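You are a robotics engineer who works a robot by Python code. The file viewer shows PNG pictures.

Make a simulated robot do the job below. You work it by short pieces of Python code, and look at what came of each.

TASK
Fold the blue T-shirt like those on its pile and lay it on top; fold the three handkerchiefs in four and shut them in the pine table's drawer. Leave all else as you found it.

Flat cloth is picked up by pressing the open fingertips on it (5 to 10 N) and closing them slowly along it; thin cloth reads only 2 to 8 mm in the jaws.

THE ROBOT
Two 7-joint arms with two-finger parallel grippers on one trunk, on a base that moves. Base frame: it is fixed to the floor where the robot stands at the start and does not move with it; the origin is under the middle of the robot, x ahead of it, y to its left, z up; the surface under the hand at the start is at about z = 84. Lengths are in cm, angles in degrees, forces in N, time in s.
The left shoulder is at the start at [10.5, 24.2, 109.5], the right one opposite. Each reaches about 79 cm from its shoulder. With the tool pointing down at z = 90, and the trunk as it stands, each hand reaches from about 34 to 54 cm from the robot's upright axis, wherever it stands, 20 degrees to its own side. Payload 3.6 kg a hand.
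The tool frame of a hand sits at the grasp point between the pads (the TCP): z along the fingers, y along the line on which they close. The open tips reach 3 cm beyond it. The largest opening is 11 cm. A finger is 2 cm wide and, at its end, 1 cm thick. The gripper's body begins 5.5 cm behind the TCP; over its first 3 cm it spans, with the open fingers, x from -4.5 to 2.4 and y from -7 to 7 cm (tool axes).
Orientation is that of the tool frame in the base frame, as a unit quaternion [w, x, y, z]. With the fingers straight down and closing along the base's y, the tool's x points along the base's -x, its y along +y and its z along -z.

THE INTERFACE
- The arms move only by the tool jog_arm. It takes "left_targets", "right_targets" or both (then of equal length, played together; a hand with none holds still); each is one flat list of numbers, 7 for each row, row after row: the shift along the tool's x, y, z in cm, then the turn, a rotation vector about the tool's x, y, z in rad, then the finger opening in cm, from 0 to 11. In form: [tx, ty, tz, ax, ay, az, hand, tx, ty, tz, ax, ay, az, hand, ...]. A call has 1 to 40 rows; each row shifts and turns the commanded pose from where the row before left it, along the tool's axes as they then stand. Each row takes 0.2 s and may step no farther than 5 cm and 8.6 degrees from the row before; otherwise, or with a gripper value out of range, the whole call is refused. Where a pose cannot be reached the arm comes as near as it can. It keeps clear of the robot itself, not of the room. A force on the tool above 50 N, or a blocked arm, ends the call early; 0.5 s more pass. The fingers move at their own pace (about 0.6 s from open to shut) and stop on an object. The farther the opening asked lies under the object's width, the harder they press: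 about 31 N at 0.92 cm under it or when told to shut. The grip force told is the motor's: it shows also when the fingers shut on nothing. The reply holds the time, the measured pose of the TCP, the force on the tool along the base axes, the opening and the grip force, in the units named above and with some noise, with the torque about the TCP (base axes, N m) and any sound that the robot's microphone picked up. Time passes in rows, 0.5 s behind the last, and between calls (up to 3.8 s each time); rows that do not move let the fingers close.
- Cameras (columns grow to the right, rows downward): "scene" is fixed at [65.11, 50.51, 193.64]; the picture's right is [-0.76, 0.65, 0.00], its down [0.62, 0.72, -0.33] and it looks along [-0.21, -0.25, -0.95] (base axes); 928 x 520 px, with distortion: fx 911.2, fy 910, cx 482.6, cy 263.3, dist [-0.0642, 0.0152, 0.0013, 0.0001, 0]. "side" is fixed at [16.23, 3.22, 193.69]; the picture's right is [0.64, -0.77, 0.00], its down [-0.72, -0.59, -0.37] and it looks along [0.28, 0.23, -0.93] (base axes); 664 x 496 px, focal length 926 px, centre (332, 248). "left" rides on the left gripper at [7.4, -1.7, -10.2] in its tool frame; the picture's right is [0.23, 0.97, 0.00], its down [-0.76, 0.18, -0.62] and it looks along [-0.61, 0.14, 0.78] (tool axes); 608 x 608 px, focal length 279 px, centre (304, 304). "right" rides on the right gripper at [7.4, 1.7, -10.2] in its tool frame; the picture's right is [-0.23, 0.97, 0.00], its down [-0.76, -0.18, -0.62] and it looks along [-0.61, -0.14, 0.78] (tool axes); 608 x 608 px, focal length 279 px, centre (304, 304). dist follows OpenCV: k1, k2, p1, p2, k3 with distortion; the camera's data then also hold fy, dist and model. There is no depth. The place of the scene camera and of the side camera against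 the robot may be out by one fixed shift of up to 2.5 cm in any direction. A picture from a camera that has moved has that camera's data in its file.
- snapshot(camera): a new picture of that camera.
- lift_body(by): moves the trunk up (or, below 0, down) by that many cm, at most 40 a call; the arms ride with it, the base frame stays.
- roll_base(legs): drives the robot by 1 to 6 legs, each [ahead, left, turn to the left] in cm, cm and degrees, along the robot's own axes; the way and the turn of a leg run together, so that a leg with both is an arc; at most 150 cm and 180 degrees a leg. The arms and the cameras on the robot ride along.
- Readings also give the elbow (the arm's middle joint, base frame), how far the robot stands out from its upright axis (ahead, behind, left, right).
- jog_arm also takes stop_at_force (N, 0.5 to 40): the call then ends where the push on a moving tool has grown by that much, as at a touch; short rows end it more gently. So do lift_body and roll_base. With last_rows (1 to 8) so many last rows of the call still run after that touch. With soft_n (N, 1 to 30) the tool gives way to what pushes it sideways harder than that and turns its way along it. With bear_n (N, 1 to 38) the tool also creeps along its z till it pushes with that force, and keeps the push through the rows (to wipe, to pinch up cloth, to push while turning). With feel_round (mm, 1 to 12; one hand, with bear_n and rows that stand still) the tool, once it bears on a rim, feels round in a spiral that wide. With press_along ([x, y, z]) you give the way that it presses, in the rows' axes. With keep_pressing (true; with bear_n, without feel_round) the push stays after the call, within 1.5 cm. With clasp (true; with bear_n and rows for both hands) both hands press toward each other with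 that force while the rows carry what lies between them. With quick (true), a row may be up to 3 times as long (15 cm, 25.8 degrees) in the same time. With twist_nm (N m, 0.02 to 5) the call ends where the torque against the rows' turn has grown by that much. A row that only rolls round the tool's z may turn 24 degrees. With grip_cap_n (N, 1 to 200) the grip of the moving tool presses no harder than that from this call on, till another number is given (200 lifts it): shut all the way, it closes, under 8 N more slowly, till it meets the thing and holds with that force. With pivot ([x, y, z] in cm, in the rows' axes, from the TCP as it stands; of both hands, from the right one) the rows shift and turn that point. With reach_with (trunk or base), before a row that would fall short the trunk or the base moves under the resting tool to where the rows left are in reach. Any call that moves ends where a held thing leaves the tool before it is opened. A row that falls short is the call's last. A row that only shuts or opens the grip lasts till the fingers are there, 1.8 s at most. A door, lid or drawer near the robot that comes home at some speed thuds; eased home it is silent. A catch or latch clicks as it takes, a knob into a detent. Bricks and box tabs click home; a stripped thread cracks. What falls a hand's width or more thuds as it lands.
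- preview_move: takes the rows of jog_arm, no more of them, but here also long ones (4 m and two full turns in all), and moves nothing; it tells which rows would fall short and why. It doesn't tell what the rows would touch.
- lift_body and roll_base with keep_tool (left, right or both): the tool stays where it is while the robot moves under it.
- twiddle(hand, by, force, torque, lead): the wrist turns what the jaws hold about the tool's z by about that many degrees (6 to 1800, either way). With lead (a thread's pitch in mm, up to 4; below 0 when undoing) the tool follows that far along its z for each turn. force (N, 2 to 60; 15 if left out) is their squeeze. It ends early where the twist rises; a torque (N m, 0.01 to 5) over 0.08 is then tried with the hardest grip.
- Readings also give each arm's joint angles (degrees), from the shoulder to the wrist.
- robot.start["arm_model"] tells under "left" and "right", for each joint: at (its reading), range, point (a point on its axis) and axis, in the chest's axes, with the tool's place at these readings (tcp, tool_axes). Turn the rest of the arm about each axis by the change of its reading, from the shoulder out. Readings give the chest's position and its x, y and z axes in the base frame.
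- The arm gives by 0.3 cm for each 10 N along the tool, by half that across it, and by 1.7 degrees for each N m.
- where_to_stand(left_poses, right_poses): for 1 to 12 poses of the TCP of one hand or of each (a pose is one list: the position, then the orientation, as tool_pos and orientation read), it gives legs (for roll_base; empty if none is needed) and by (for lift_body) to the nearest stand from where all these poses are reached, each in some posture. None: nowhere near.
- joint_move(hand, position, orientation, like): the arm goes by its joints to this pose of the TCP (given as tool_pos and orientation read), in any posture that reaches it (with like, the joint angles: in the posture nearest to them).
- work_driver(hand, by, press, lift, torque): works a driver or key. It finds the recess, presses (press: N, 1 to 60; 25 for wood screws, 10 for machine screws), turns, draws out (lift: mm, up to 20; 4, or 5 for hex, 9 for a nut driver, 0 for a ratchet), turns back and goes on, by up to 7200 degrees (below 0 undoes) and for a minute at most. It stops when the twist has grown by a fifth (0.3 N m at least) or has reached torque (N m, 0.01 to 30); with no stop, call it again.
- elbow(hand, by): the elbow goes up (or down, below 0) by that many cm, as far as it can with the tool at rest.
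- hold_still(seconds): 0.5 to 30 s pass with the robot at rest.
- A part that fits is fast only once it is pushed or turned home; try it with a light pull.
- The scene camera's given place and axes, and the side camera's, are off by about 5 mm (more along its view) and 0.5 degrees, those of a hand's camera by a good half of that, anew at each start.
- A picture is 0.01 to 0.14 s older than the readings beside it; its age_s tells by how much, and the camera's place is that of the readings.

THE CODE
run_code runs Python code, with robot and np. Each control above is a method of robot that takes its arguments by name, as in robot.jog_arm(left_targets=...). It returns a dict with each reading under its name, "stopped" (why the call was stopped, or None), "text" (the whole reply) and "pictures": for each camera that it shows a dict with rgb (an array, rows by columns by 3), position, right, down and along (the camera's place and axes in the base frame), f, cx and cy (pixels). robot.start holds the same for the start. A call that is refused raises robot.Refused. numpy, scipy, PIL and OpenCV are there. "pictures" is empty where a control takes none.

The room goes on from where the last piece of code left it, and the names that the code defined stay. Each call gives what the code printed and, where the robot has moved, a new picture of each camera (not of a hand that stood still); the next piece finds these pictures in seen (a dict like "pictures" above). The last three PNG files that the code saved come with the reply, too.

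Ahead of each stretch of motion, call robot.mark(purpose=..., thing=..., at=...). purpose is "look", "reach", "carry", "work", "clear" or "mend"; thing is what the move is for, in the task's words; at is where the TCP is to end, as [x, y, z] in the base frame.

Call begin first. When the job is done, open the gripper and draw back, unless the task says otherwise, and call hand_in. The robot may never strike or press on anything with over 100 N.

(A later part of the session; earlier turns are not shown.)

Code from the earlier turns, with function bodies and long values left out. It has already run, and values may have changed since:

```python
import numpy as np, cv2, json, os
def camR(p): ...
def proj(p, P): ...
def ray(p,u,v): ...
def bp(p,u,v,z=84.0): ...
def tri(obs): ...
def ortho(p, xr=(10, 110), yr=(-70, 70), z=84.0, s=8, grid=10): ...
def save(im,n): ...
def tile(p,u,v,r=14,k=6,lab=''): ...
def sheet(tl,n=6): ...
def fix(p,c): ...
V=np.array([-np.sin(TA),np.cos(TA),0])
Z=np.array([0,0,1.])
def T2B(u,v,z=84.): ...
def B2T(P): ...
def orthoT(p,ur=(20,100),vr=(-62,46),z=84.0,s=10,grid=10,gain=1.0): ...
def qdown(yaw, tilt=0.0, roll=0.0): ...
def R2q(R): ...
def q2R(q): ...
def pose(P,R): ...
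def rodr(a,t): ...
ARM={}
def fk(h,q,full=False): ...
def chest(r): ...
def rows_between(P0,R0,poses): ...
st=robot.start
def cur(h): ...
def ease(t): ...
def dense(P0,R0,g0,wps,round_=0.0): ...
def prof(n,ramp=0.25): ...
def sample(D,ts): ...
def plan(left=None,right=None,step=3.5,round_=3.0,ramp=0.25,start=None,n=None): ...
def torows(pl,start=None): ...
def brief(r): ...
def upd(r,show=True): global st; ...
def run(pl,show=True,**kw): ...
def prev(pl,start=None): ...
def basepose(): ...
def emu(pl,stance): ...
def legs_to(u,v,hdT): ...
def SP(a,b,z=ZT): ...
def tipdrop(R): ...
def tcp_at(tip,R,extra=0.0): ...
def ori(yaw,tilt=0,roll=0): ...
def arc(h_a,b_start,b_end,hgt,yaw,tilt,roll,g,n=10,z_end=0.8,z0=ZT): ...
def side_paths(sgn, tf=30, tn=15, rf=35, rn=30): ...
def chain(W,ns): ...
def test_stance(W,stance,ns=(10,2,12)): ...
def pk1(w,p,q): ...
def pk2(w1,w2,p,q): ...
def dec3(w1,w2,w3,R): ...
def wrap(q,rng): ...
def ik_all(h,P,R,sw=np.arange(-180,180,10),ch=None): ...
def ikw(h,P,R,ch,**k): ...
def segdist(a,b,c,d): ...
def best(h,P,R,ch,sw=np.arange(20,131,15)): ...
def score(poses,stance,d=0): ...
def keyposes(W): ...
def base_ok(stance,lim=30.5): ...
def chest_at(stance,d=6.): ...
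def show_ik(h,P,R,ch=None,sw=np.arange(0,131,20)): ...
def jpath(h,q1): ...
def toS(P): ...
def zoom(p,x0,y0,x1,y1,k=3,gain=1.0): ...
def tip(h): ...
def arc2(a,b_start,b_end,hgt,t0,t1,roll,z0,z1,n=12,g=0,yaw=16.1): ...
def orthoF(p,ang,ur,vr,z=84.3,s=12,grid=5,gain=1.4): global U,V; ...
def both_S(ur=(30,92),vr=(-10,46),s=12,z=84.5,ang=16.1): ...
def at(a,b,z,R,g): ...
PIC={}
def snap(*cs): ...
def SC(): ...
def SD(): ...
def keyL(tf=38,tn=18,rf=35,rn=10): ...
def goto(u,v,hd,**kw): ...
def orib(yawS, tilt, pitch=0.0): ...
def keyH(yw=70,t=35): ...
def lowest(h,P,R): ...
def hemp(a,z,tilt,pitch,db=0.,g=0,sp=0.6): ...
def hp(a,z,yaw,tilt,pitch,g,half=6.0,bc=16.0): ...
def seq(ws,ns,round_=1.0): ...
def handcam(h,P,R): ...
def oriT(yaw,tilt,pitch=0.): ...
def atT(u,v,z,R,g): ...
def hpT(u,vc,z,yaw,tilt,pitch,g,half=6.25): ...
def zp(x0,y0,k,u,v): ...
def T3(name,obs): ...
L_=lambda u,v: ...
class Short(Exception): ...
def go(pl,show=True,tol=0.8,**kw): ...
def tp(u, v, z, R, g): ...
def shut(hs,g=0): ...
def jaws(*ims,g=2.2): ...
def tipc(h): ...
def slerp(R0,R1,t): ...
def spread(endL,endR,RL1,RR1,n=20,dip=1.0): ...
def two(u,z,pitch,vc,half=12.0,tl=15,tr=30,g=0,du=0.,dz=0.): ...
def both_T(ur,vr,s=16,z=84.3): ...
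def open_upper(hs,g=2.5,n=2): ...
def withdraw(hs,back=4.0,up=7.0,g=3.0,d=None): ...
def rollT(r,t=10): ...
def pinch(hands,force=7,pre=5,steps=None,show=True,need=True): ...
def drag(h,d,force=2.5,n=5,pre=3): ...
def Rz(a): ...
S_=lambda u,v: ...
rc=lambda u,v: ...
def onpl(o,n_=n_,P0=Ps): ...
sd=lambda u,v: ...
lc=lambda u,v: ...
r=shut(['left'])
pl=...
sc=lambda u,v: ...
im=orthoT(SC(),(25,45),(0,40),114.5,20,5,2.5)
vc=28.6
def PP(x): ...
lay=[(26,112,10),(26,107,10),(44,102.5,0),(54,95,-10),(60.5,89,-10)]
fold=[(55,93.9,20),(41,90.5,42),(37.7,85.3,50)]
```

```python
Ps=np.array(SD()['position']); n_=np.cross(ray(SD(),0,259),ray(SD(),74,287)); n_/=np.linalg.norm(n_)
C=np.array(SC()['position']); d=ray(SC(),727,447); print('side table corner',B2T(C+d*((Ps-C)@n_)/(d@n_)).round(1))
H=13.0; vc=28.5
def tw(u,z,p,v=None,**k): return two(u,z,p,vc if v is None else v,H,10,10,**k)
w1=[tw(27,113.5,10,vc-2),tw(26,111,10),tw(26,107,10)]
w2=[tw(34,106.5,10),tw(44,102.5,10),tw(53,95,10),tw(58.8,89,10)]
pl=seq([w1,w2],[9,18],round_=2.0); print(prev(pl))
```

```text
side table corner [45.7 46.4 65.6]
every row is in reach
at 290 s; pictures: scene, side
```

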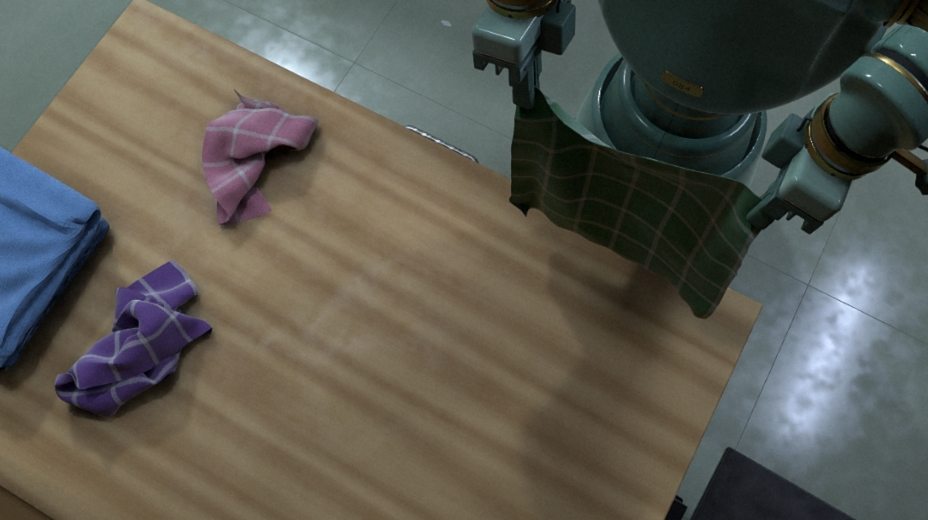

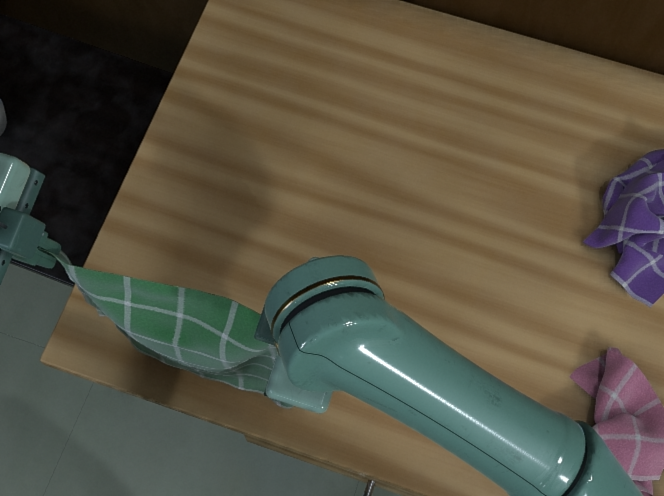

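```python
robot.mark(purpose='work',thing='green handkerchief',at=[float(x) for x in pl['left'][-1][0]])
go(pl); snap('scene','side'); both_T((26,66),(8,48),15)
```

```text
stopped=None t=295.9
 l T[58.24 41.88 91.87] F[-0.6, -0.3, -0.8] gap 0.18 grip 30.9 elbT [ 28.  56. 110.] q [94, 32, -80, 61, 114, -93, -35]
 r T[58.3  14.94 91.94] F[0.0, -0.3, 0.5] gap 0.18 grip 30.6 elbT [ 31.  -4. 107.] q [87, 2, -60, 47, 93, -104, -20]
at 296 s; pictures: scene, right, left, side, o1.png
```

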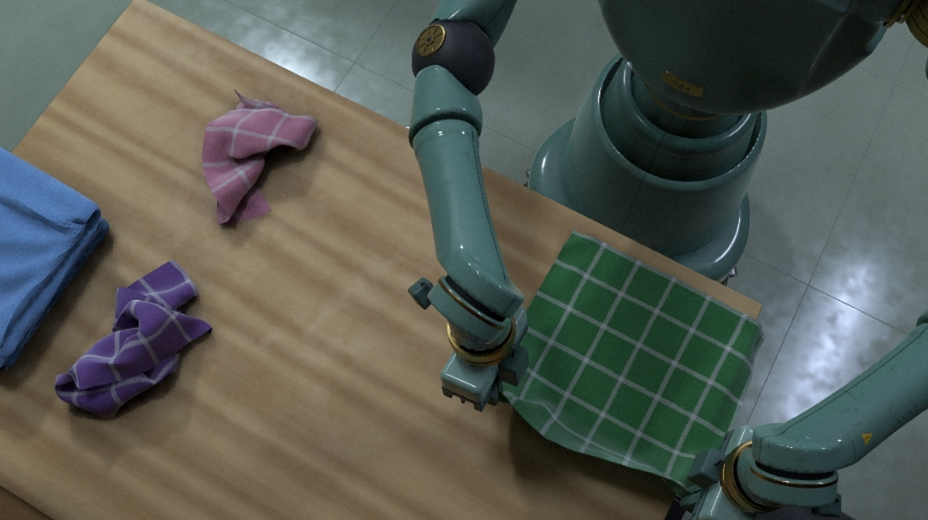

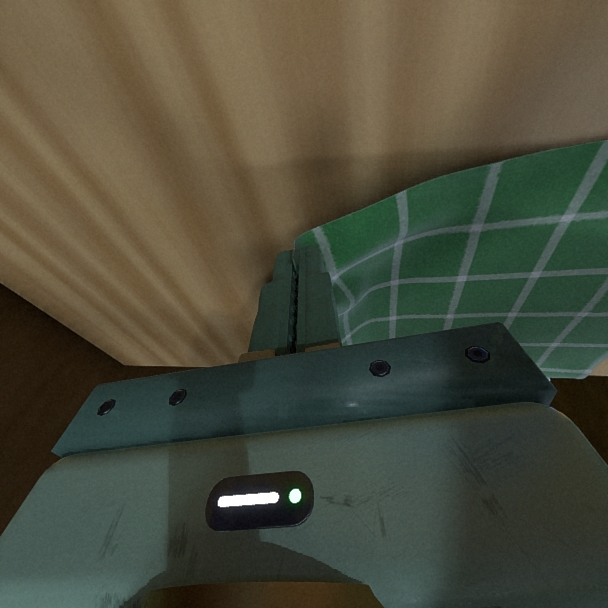

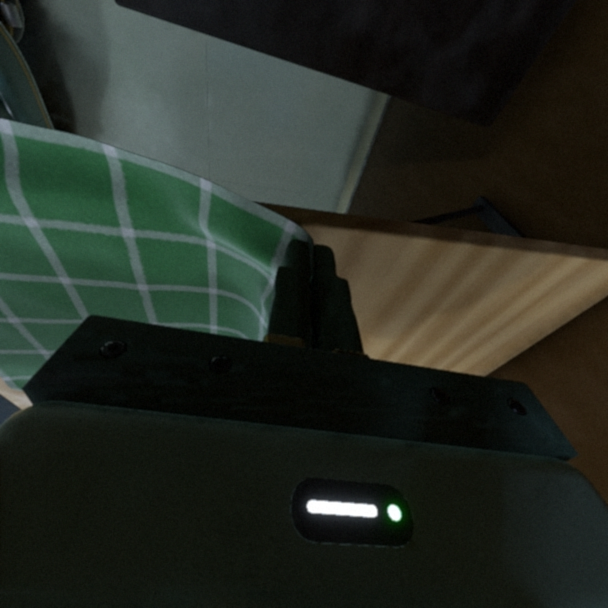

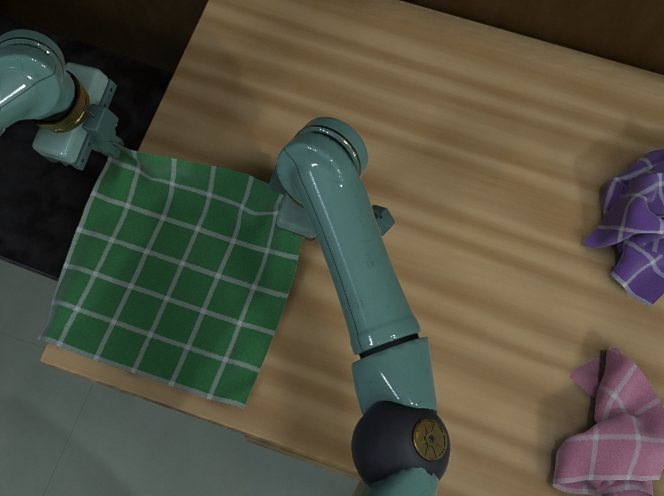

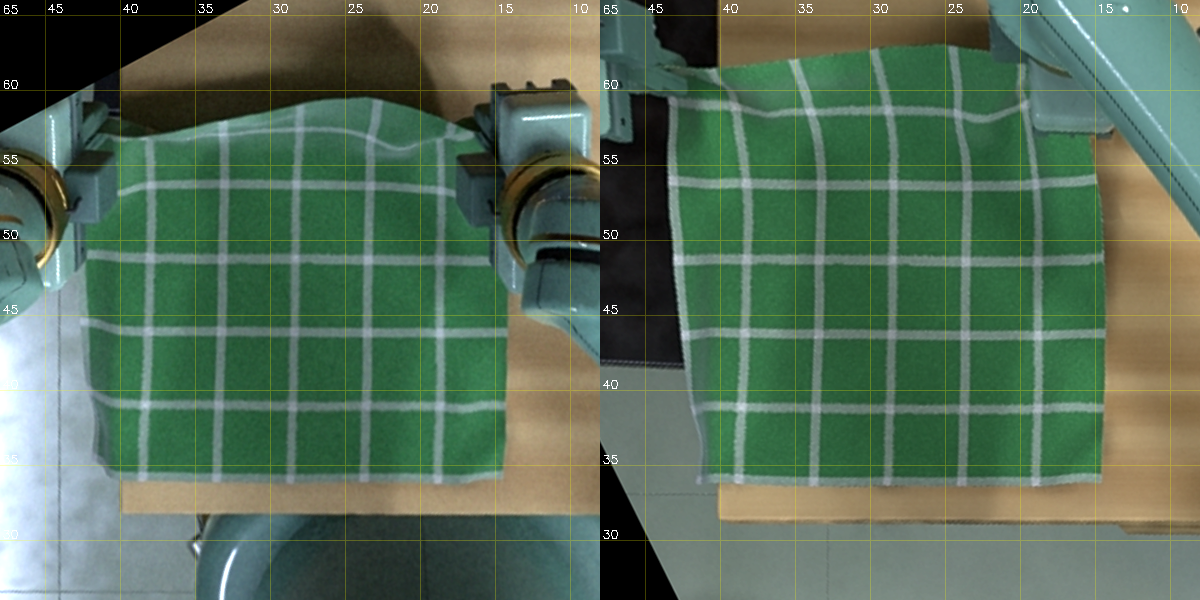

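```python
robot.mark(purpose='work',thing='green handkerchief',at=[float(x) for x in tw(36.4,86.3,50)[0][0]])
pl=seq([[tw(57,92,10),tw(53.3,93.9,20)]],[5],round_=2.0); go(pl,show=False)
r=upd(robot.roll_base(legs=[[-7,0,0]])); print(B2T(basepose()[0]),basepose()[1]-20.8)
pl=seq([[tw(39.7,90.5,42),tw(36.4,86.3,50)]],[8],round_=2.0); go(pl); snap('scene','side','left','right'); both_T((26,56),(8,48),15); 
save(np.hstack([zoom(PIC['left'],0,0,608,400,1,1.8),zoom(PIC['right'],0,0,608,400,1,1.5)]),'o2.png')
```

```text
stopped=None t=299.0
 l T[45.39 42.03 96.81] F[-1.2, -0.5, -0.9] gap 0.18 grip 30.5 elbT [ 17.  63. 111.] q [95, 47, -80, 92, 106, -90, -21]
 r T[45.32 14.99 96.74] F[0.0, -0.1, 0.1] gap 0.18 grip 31.4 elbT [ 23. -11. 105.] q [84, 14, -62, 83, 93, -111, 3]
[-15.55971749  17.83793967   0.        ] 0.3000000000000007
stopped=None t=301.5
 l T[34.19 41.94 88.14] F[-1.1, -0.1, -1.3] gap 0.18 grip 30.9 elbT [  6.  70. 105.] q [68, 67, -81, 132, 36, -67, 8]
 r T[34.12 15.01 88.17] F[1.0, -1.0, 0.3] gap 0.18 grip 30.7 elbT [ 17. -17.  96.] q [63, 26, -78, 122, 43, -106, 23]
at 302 s; pictures: scene, right, left, side, o1.png, o2.png
```

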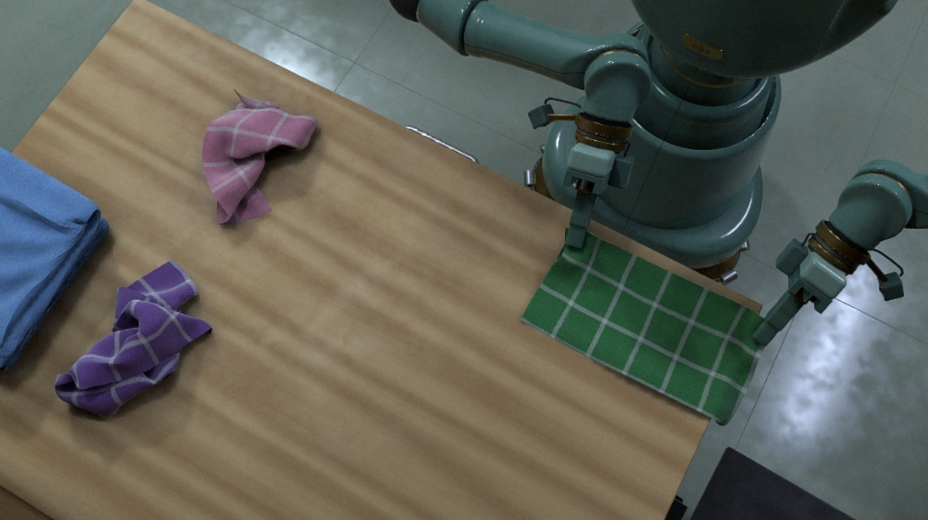

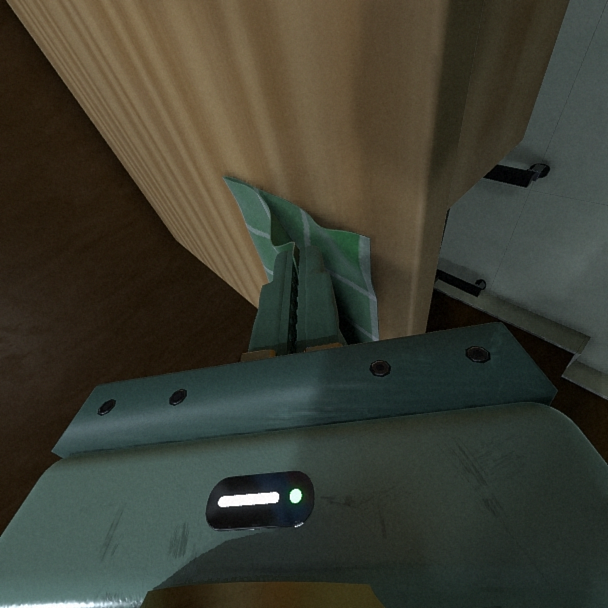

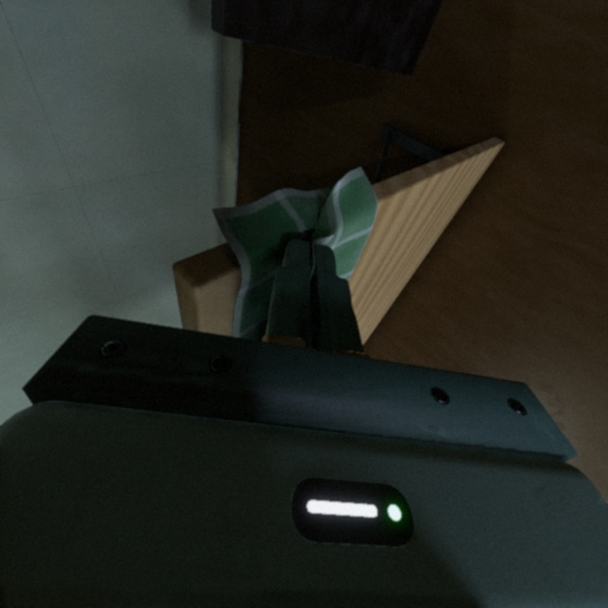

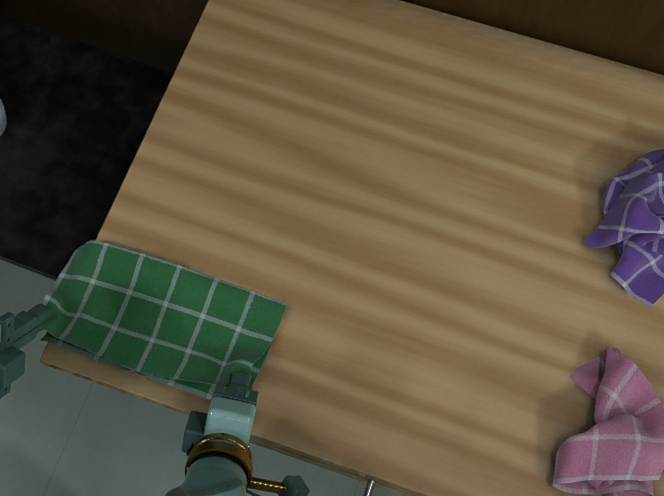

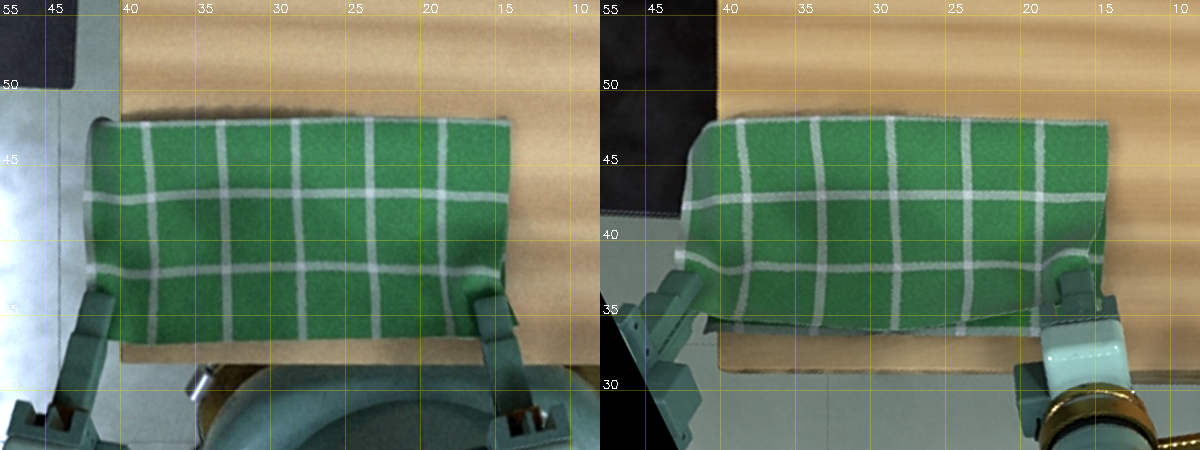

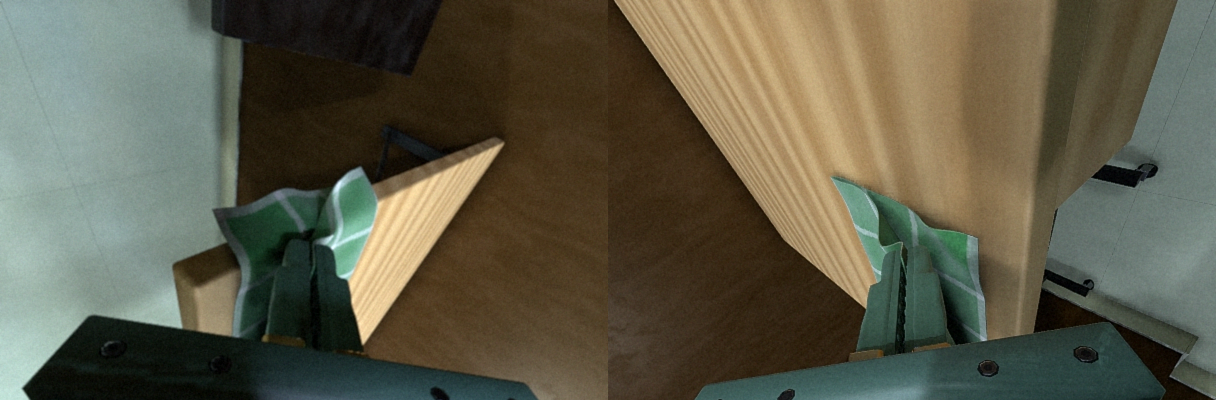

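```python
pl=seq([[tw(36.4,85.4,50)]],[2]); go(pl,show=False)
robot.mark(purpose='clear',thing='green handkerchief',at=[float(x) for x in T2B(29,43,95)])
go(open_upper(['left','right']),show=False)
W=withdraw(['left','right'],back=4.0,up=6.0)
go(plan(**W,n=6,round_=1.5)); snap('scene','side'); both_T((26,56),(8,48),15)
```

```text
PREVIEW: left hand would fall short: row 6 (row 6: joint 4 at its end (1 is at the shoulder); short by 0.7 cm and 0.0 degrees; the last pose is in reach with the trunk moved by 5.0 cm; with reach_with the robot looks for a place from which the rows are in reach)
Traceback (most recent call last):
  File "code106", line 5, in <module>
    go(plan(**W,n=6,round_=1.5)); snap('scene','side'); both_T((26,56),(8,48),15)
    ~~^^^^^^^^^^^^^^^^^^^^^^^^^^
  File "code55", line 5, in go
    if not t.startswith('every'): print('PREVIEW:',t); raise Short('not run')
                                                       ^^^^^^^^^^^^^^^^^^^^^^
Short: not run
at 303 s; pictures: scene, right, left, side
```

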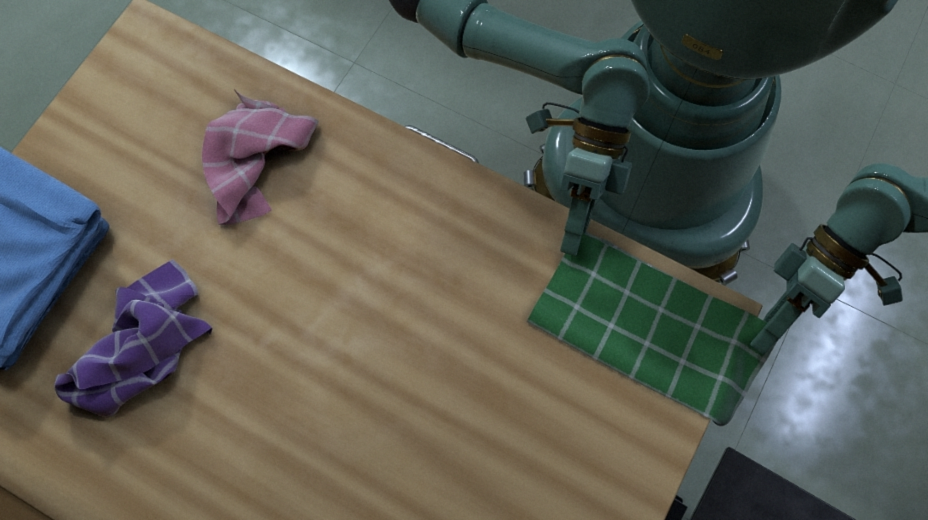

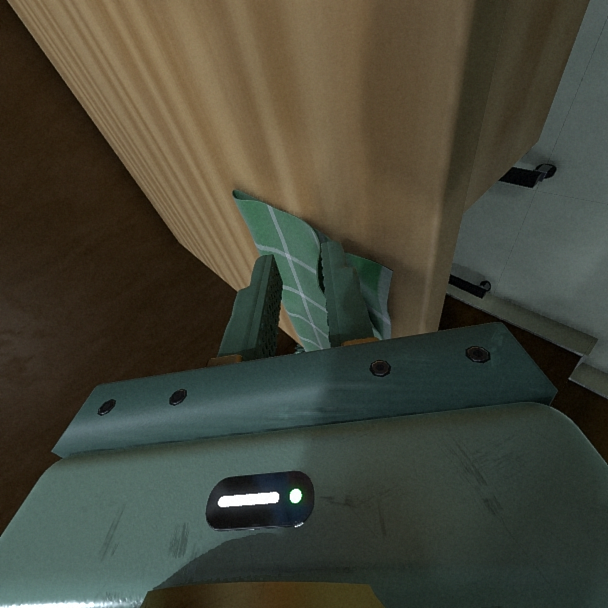

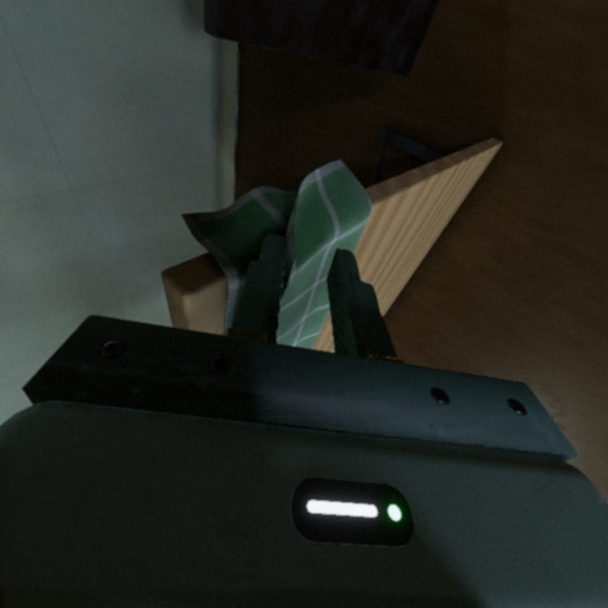

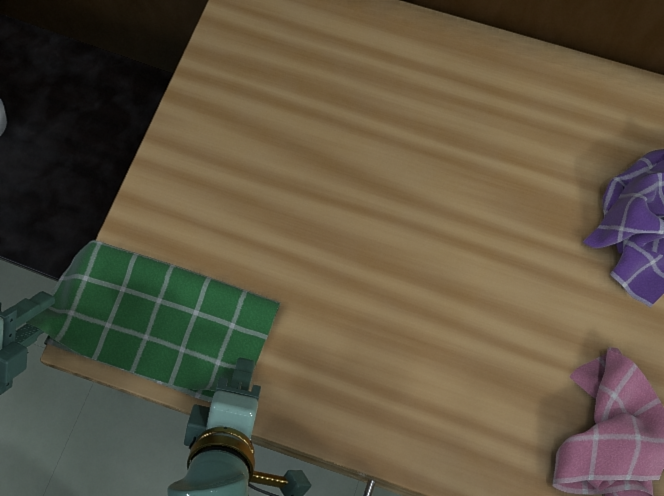

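```python
print(brief(st)); print([ (np.round(a,0).tolist()) for a in ARM['left']['rng']] if 'rng' in ARM['left'] else ARM['left'].keys())
F=np.diag([-1.,-1,1])
def rT(r,t,flip): return rollT(r,t)@(F if flip else np.eye(3))
PL,RL=cur('left'); PR,RR=cur('right')
for flip in (0,1):
  for t in (0,15,30):
    wl=[(PL+V*4.5,RL,3),tp(40,50,86,slerp(RL,rT(-88,t,flip),0.7),5),tp(40.8,47,84,rT(-88,t,flip),6),tp(40.8,41.3,84,rT(-88,t,flip),6),tp(40.8,36,95,rT(-55,t,flip),0),tp(40.8,26,106,rT(-25,t,flip),0),tp(40.8,14,110,rT(0,t,flip),0)]
    pl=plan(left=wl,n=40); print(flip,t,prev(pl)[:230])
```

```text
stopped=None t=303.2
 l T[34.77 42.03 88.1 ] F[-1.3, -0.2, -1.6] gap 2.48 grip 0.0 elbT [  6.  70. 105.] q [68, 66, -81, 131, 36, -66, 7]
 r T[34.81 14.98 88.07] F[0.9, -1.0, 0.0] gap 2.48 grip 0.0 elbT [ 17. -17.  96.] q [63, 26, -78, 121, 42, -105, 23]
[[-66.0, 170.0], [-23.0, 147.0], [-147.0, 147.0], [2.0, 144.0], [-164.0, 164.0], [-164.0, 164.0], [-172.0, 172.0]]
0 0 left hand would fall short: row 23 (row 23: the arm is stretched; short by 1.0 cm and 8.0 degrees; another posture of the arm reaches the last pose; with reach_with the robot looks for a place from which the rows are in reach)
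0 15 every row is in reach
0 30 every row is in reach
1 0 every row is in reach
1 15 every row is in reach
1 30 every row is in reach
at 303 s; pictures: scene, side
```

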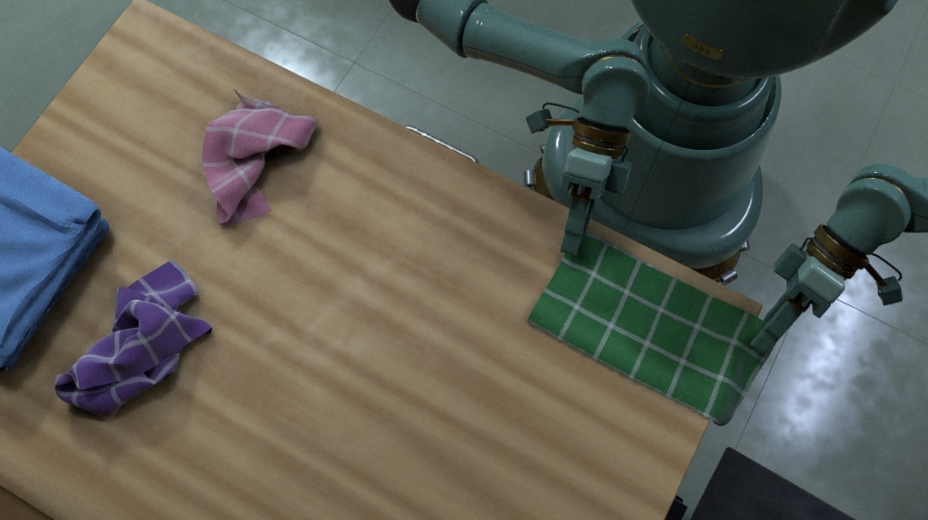

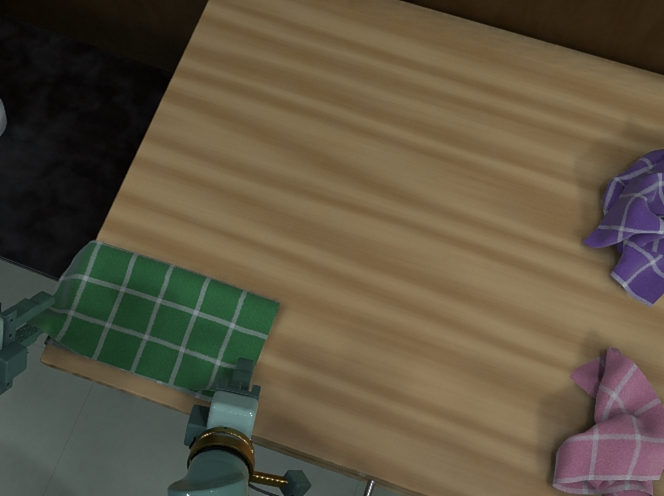

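```python
RC=rT(-88,15,1)
wl=[(PL+V*4.5+Z*0.2,RL,3),tp(39.5,51,86,slerp(RL,RC,0.65),5),tp(40.0,47.5,83.8,RC,6)]
wr=[(PR-V*4.0+Z*0.2,RR,3),(PR-V*7+Z*4,RR,3),tp(38,-10,100,oriT(70,15,15),3)]
robot.mark(purpose='reach',thing='green handkerchief',at=[float(x) for x in wl[-1][0]])
pl=plan(left=wl,right=wr,n=18,round_=2.0); go(pl); snap('scene','side','left'); both_T((26,56),(8,52),14)
save(zoom(PIC['left'],150,100,460,380,3,2.0),'o2.png')
```

```text
stopped=None t=307.2
 l T[39.3  50.43 83.88] F[-2.5, -1.5, -1.1] gap 5.88 grip 0.1 elbT [ 10.  66. 101.] q [64, 53, -86, 52, -23, 92, -63]
 r T[ 37.03 -10.73 102.71] F[0.4, -0.5, 0.3] gap 3.08 grip 0.1 elbT [  9. -33. 110.] q [85, 63, -57, 111, 118, -103, 5]
at 307 s; pictures: scene, right, left, side, o1.png, o2.png
```

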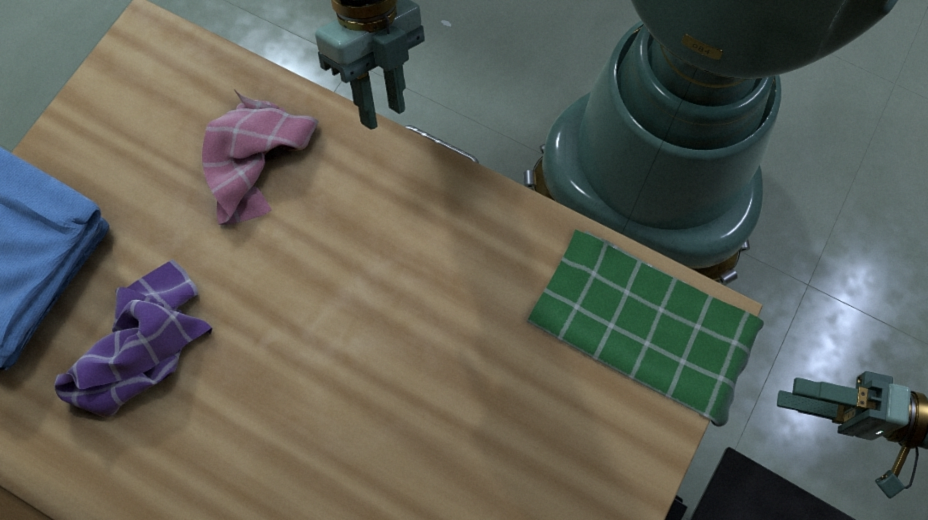

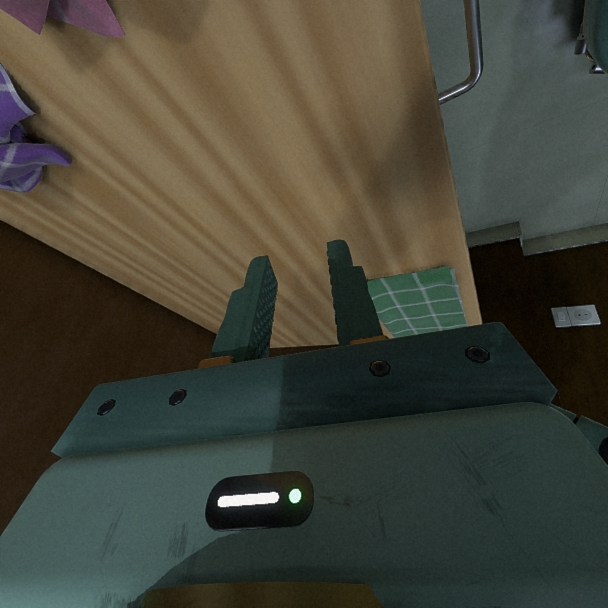

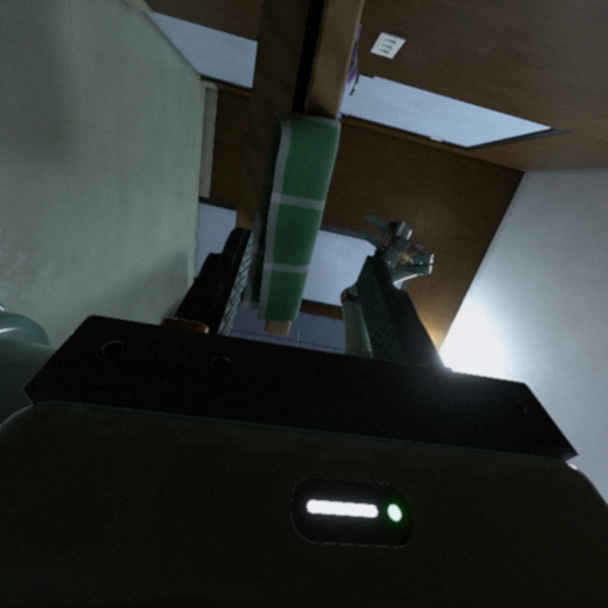

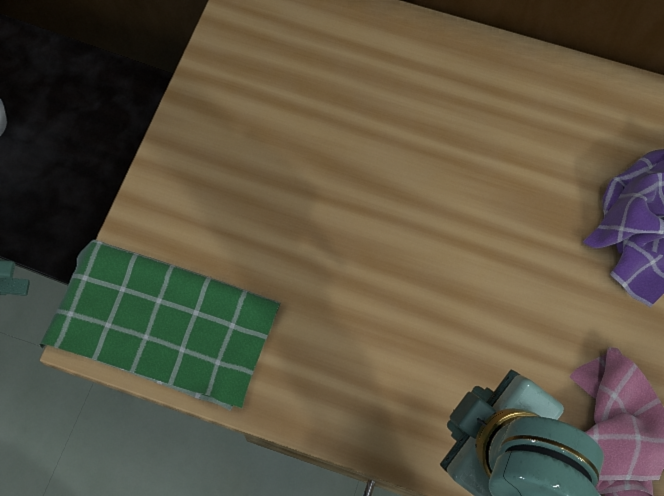

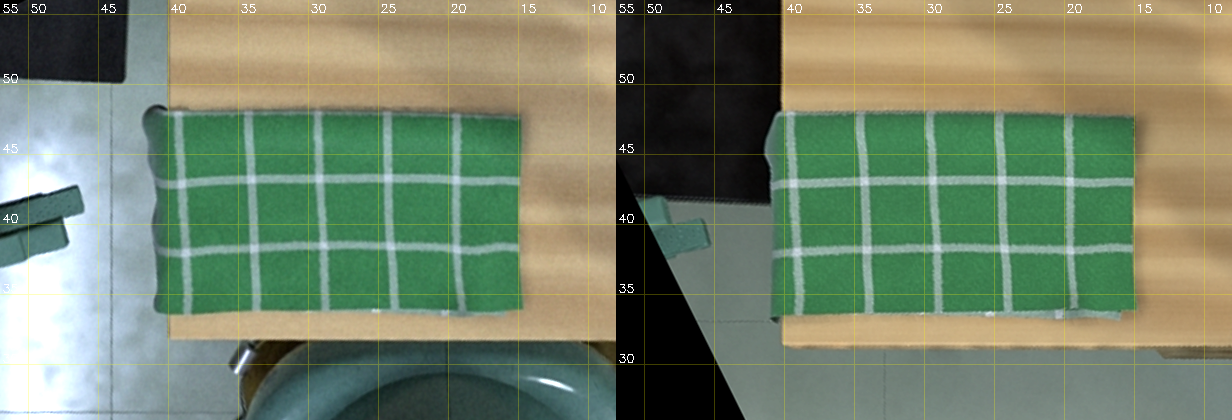

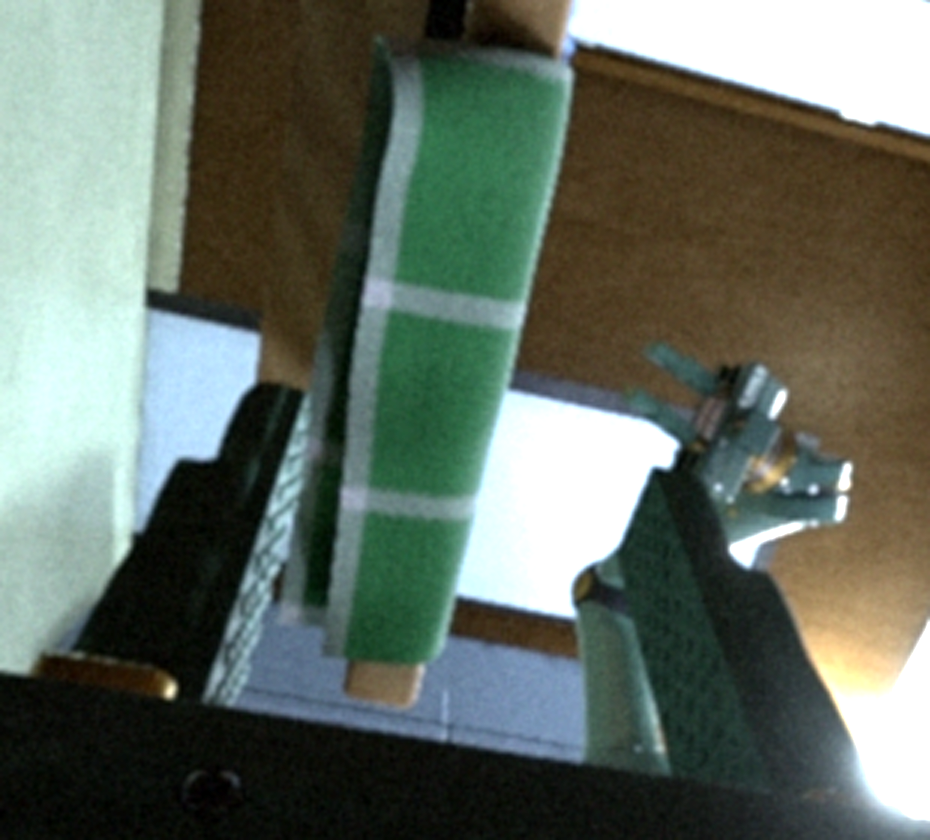

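```python
snap('scene','side','left')
lc=lambda u,v:(PIC['left'],)+zp(150,100,3,u,v)
def onv(o,v0):
    C=B2T(np.array(o[0]['position'])); d=B2T(ray(*o)); return (C+d*(v0-C[1])/d[1]).round(1)
print('cam',B2T(np.array(PIC['left']['position'])).round(1))
for n,q in dict(top_edge43=(362,290),top_edge38=(342,495),top_near=(325,655),top_far=(388,60),bot_far=(375,38),bot_43=(338,300),bot_38=(303,455),bot_near=(280,620),crest43=(522,315),crest38=(473,508)).items(): print(n,onv(lc(*q),41.2),onv(lc(*q),40.6))
for n,q in dict(slab_top=(568,20),slab_bot=(468,15),dark_top=(465,15),dark_bot=(428,15),slab_near_top=(418,705),slab_near_bot=(345,697),apron_bot=(268,30),apron_bot2=(260,330)).items(): print(n,onv(lc(*q),40.2),onv(lc(*q),37))
save(zoom(PIC['left'],200,0,400,350,3,3.0),'o2.png'); save(np.hstack([zoom(SC(),690,290,790,440,5,1.5),zoom(SD(),25,225,125,375,5,1.8)]),'o1.png')
```

```text
cam [43.8 62.4 82.6]
top_edge43 [42.5 41.2 81. ] [42.5 40.6 81. ]
top_edge38 [37.5 41.2 81.3] [37.3 40.6 81.3]
top_near [32.8 41.2 81.6] [32.5 40.6 81.6]
top_far [47.2 41.2 80.8] [47.3 40.6 80.7]
bot_far [47.5 41.2 80.5] [47.6 40.6 80.4]
bot_43 [42.2 41.2 80.5] [42.1 40.6 80.4]
bot_38 [38.3 41.2 80.2] [38.2 40.6 80.1]
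bot_near [33.7 41.2 80.2] [33.4 40.6 80.2]
crest43 [42.8 41.2 84.8] [42.7 40.6 84.9]
crest38 [37.9 41.2 84.7] [37.7 40.6 84.8]
slab_top [48.9 40.2 84.5] [49.7 37.  84.7]
slab_bot [48.6 40.2 82.3] [49.2 37.  82.2]
dark_top [48.5 40.2 82.2] [49.2 37.  82.2]
dark_bot [48.4 40.2 81.4] [49.  37.  81.3]
slab_near_top [31.2 40.2 84.6] [29.4 37.  84.8]
slab_near_bot [31.  40.2 82.4] [29.2 37.  82.3]
apron_bot [47.3 40.2 78. ] [47.8 37.  77.4]
apron_bot2 [41.  40.2 78.6] [40.6 37.  78. ]
at 307 s; pictures: o2.png, o1.png
```

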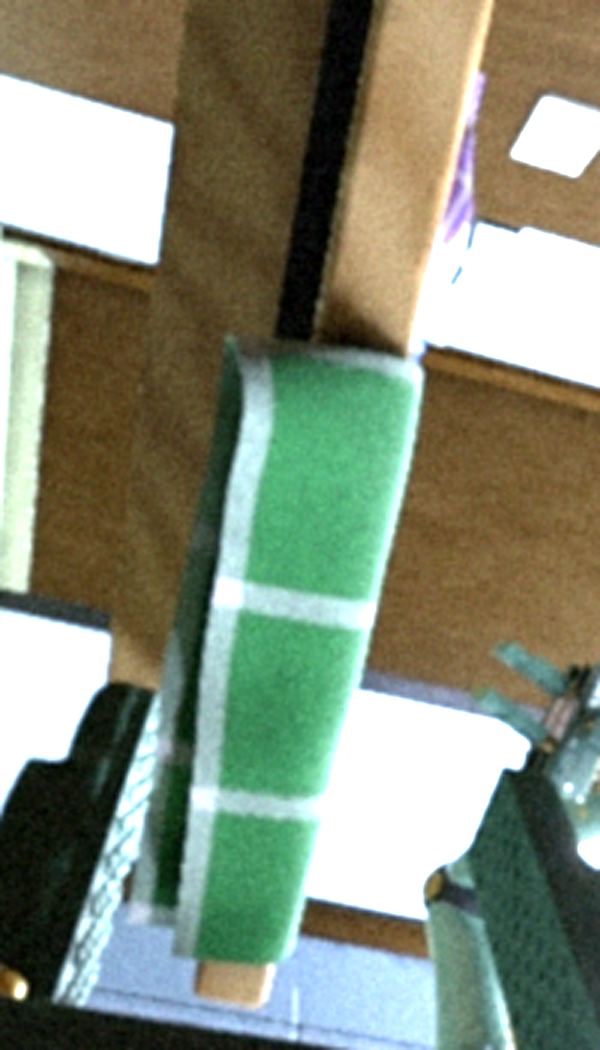

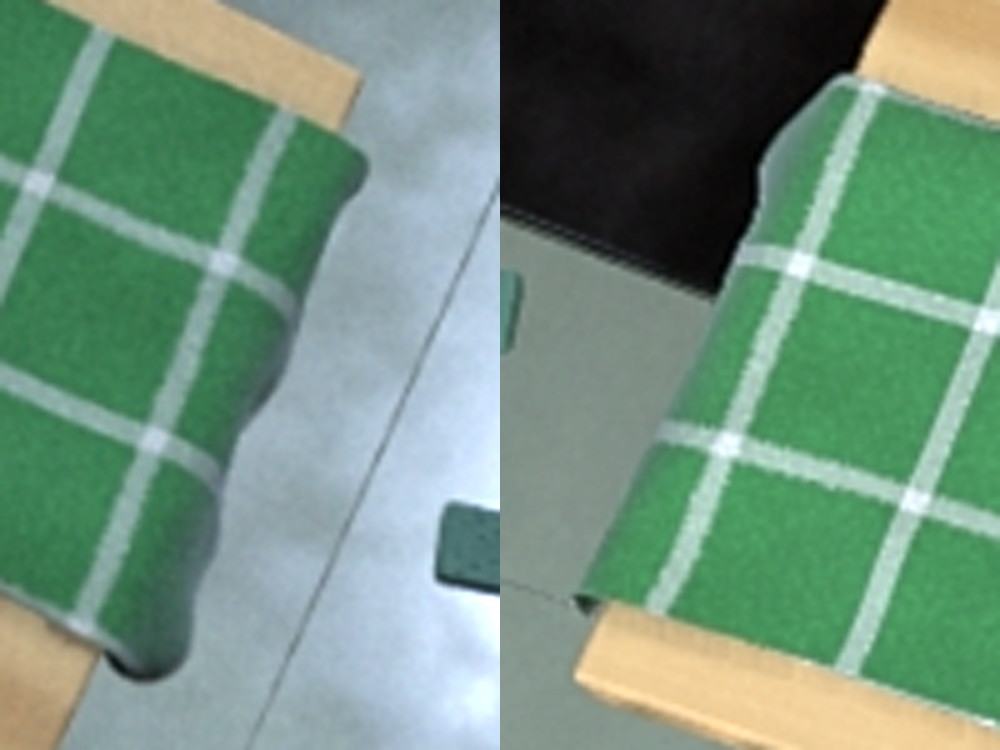

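```python
def lowf(u,v,z,R,g):
    y=R[:,1]*np.sign(R[2,1]); return (T2B(u,v,z)+y*g/2-3*R[:,2],R,g)
RC=rT(-98,15,1); uc=40.8
robot.mark(purpose='reach',thing='green handkerchief',at=[float(x) for x in lowf(uc,41.4,83.3,RC,3.5)[0]])
pl=plan(left=[lowf(uc-0.3,44.5,79.6,RC,7),lowf(uc,38.7,79.7,RC,7)],n=6,round_=1.0)
pl['left']+=[lowf(uc,v,z,RC,g) for v,z,g in [(38.8,80.3,7),(39.4,80.7,7),(40.1,81.0,7),(40.9,81.6,7),(41.4,82.4,7),(41.5,83.2,7)]]
go(pl,stop_at_force=6); snap('scene','side','left')
save(zoom(PIC['left'],150,60,460,380,3,2.5),'o2.png'); save(np.hstack([zoom(SC(),690,290,810,440,5,1.5),zoom(SD(),0,225,120,375,5,1.8)]),'o1.png')
```

```text
stopped=None t=313.0
 l T[39.94 44.91 86.28] F[-2.3, -1.6, -1.1] gap 7.00 grip 0.1 elbT [11. 65. 99.] q [61, 50, -80, 60, -16, 86, -60]
 r T[ 37.03 -10.69 102.71] F[0.4, -0.3, 0.3] gap 3.08 grip 0.1 elbT [  9. -33. 110.] q [85, 63, -57, 111, 118, -103, 5]
at 313 s; pictures: scene, left, side, o2.png, o1.png
```

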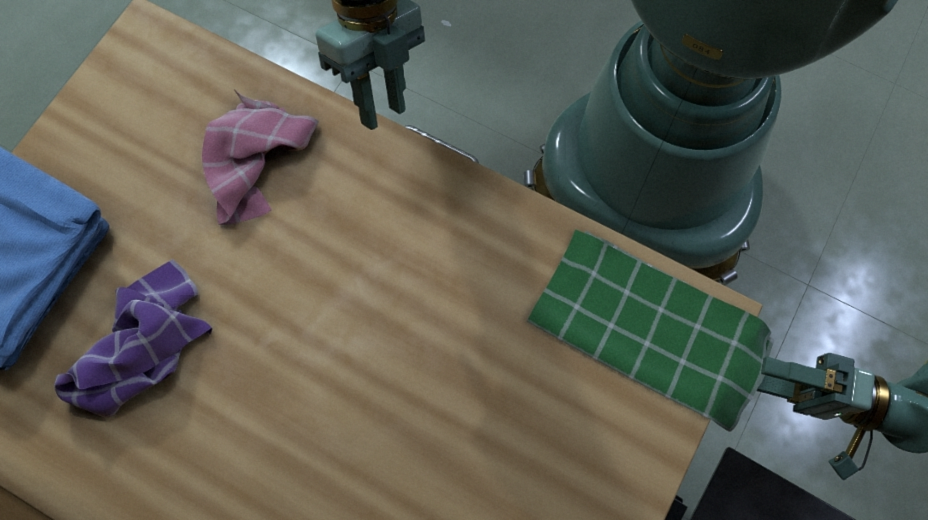

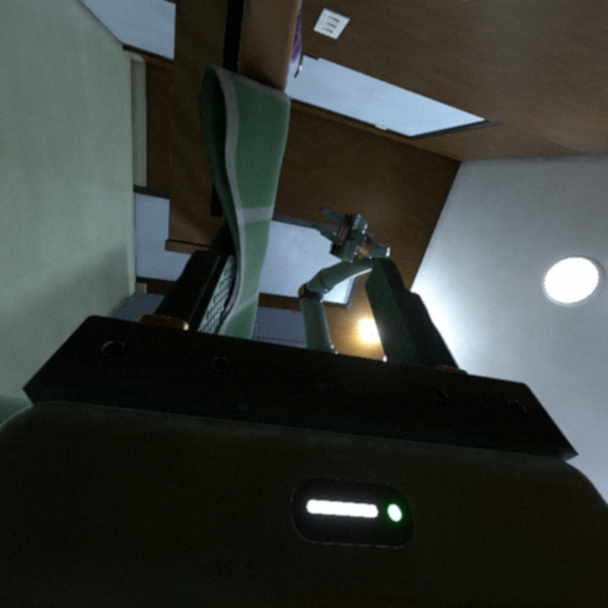

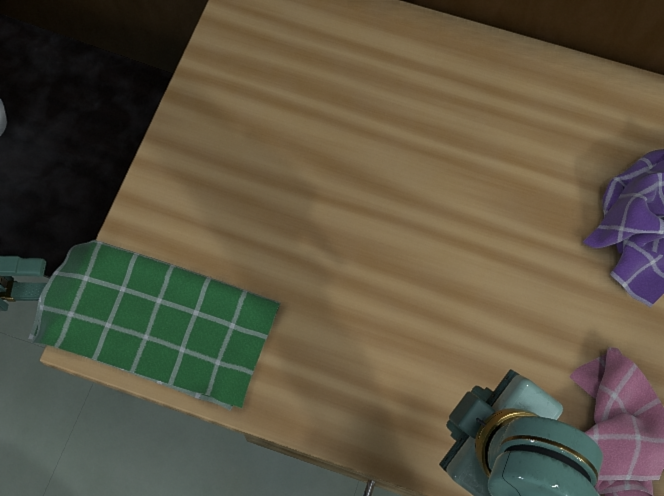

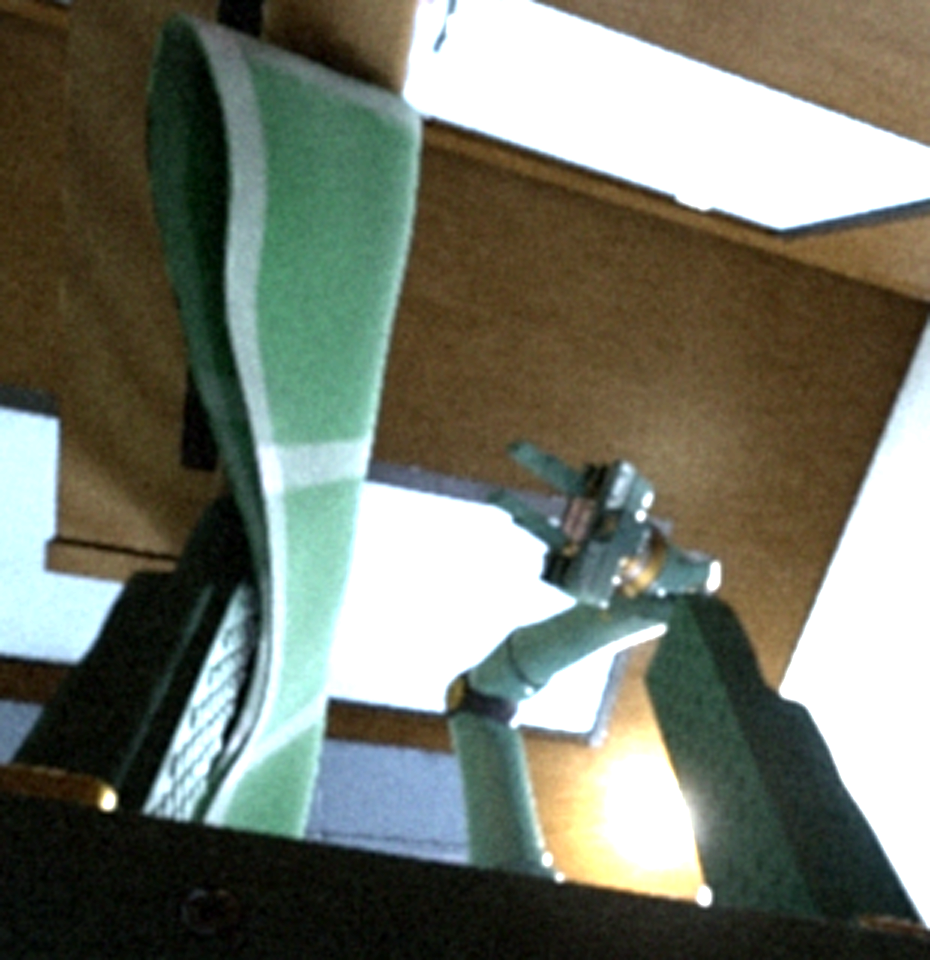

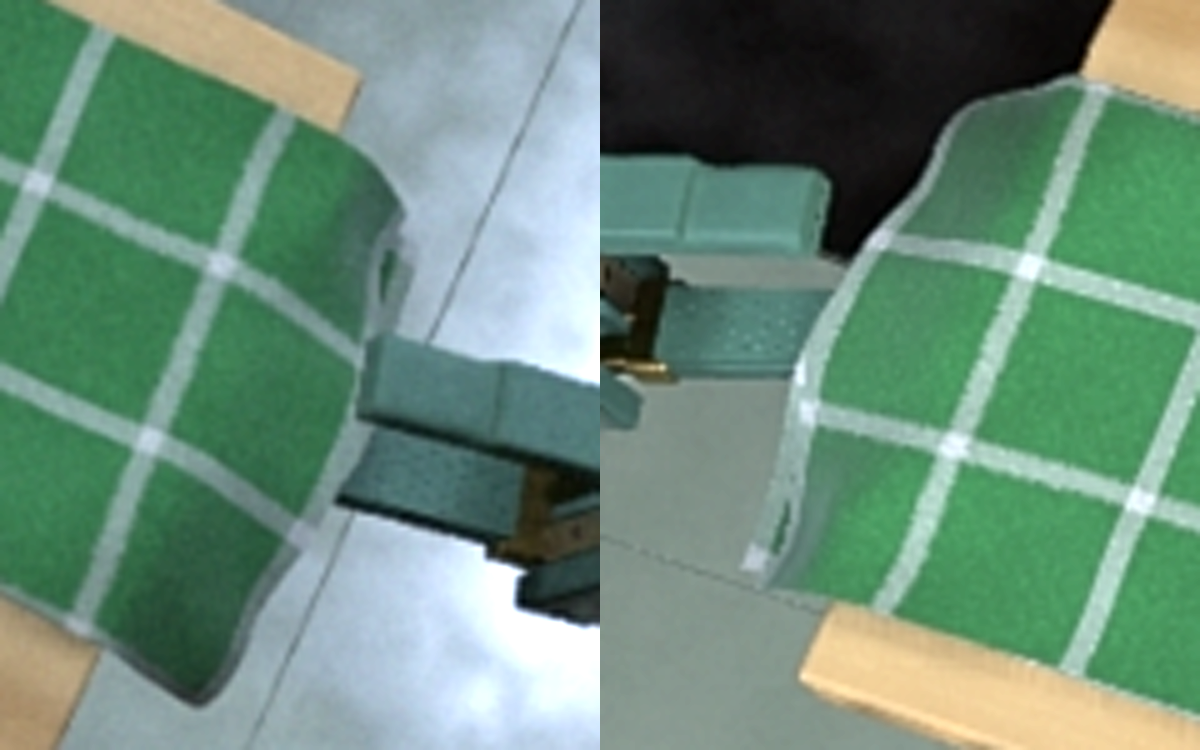

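```python
pl={'left':[lowf(uc,v,z,rT(r_,15,1),g) for v,z,r_,g in [(41.4,83.7,-96,5.5),(41.25,84.0,-94,4.0),(41.1,84.1,-92,2.5),(41.1,84.2,-90,1.2)]]}
go(pl,show=False); r=shut(['left'])
if r['left_finger_gap']<0.08: raise Short('empty')
snap('scene','side','left')
save(zoom(PIC['left'],150,60,460,380,3,2.5),'o2.png'); save(np.hstack([zoom(SC(),690,290,810,440,5,1.5),zoom(SD(),0,225,120,375,5,1.8)]),'o1.png')
print(B2T(tipc('left')))
```

```text
stopped=None t=314.9
 l T[40.06 43.88 84.81] F[-2.5, -1.4, -1.1] gap 0.22 grip 30.9 elbT [ 11.  65. 100.] q [63, 51, -82, 63, -19, 79, -56]
 r T[ 37.04 -10.69 102.71] F[0.4, -0.4, -0.1] gap 3.08 grip 0.1 elbT [  9. -33. 110.] q [85, 63, -57, 111, 118, -103, 5]
[40.82096495 40.97992443 84.81404239]
at 315 s; pictures: scene, left, side, o2.png, o1.png
```

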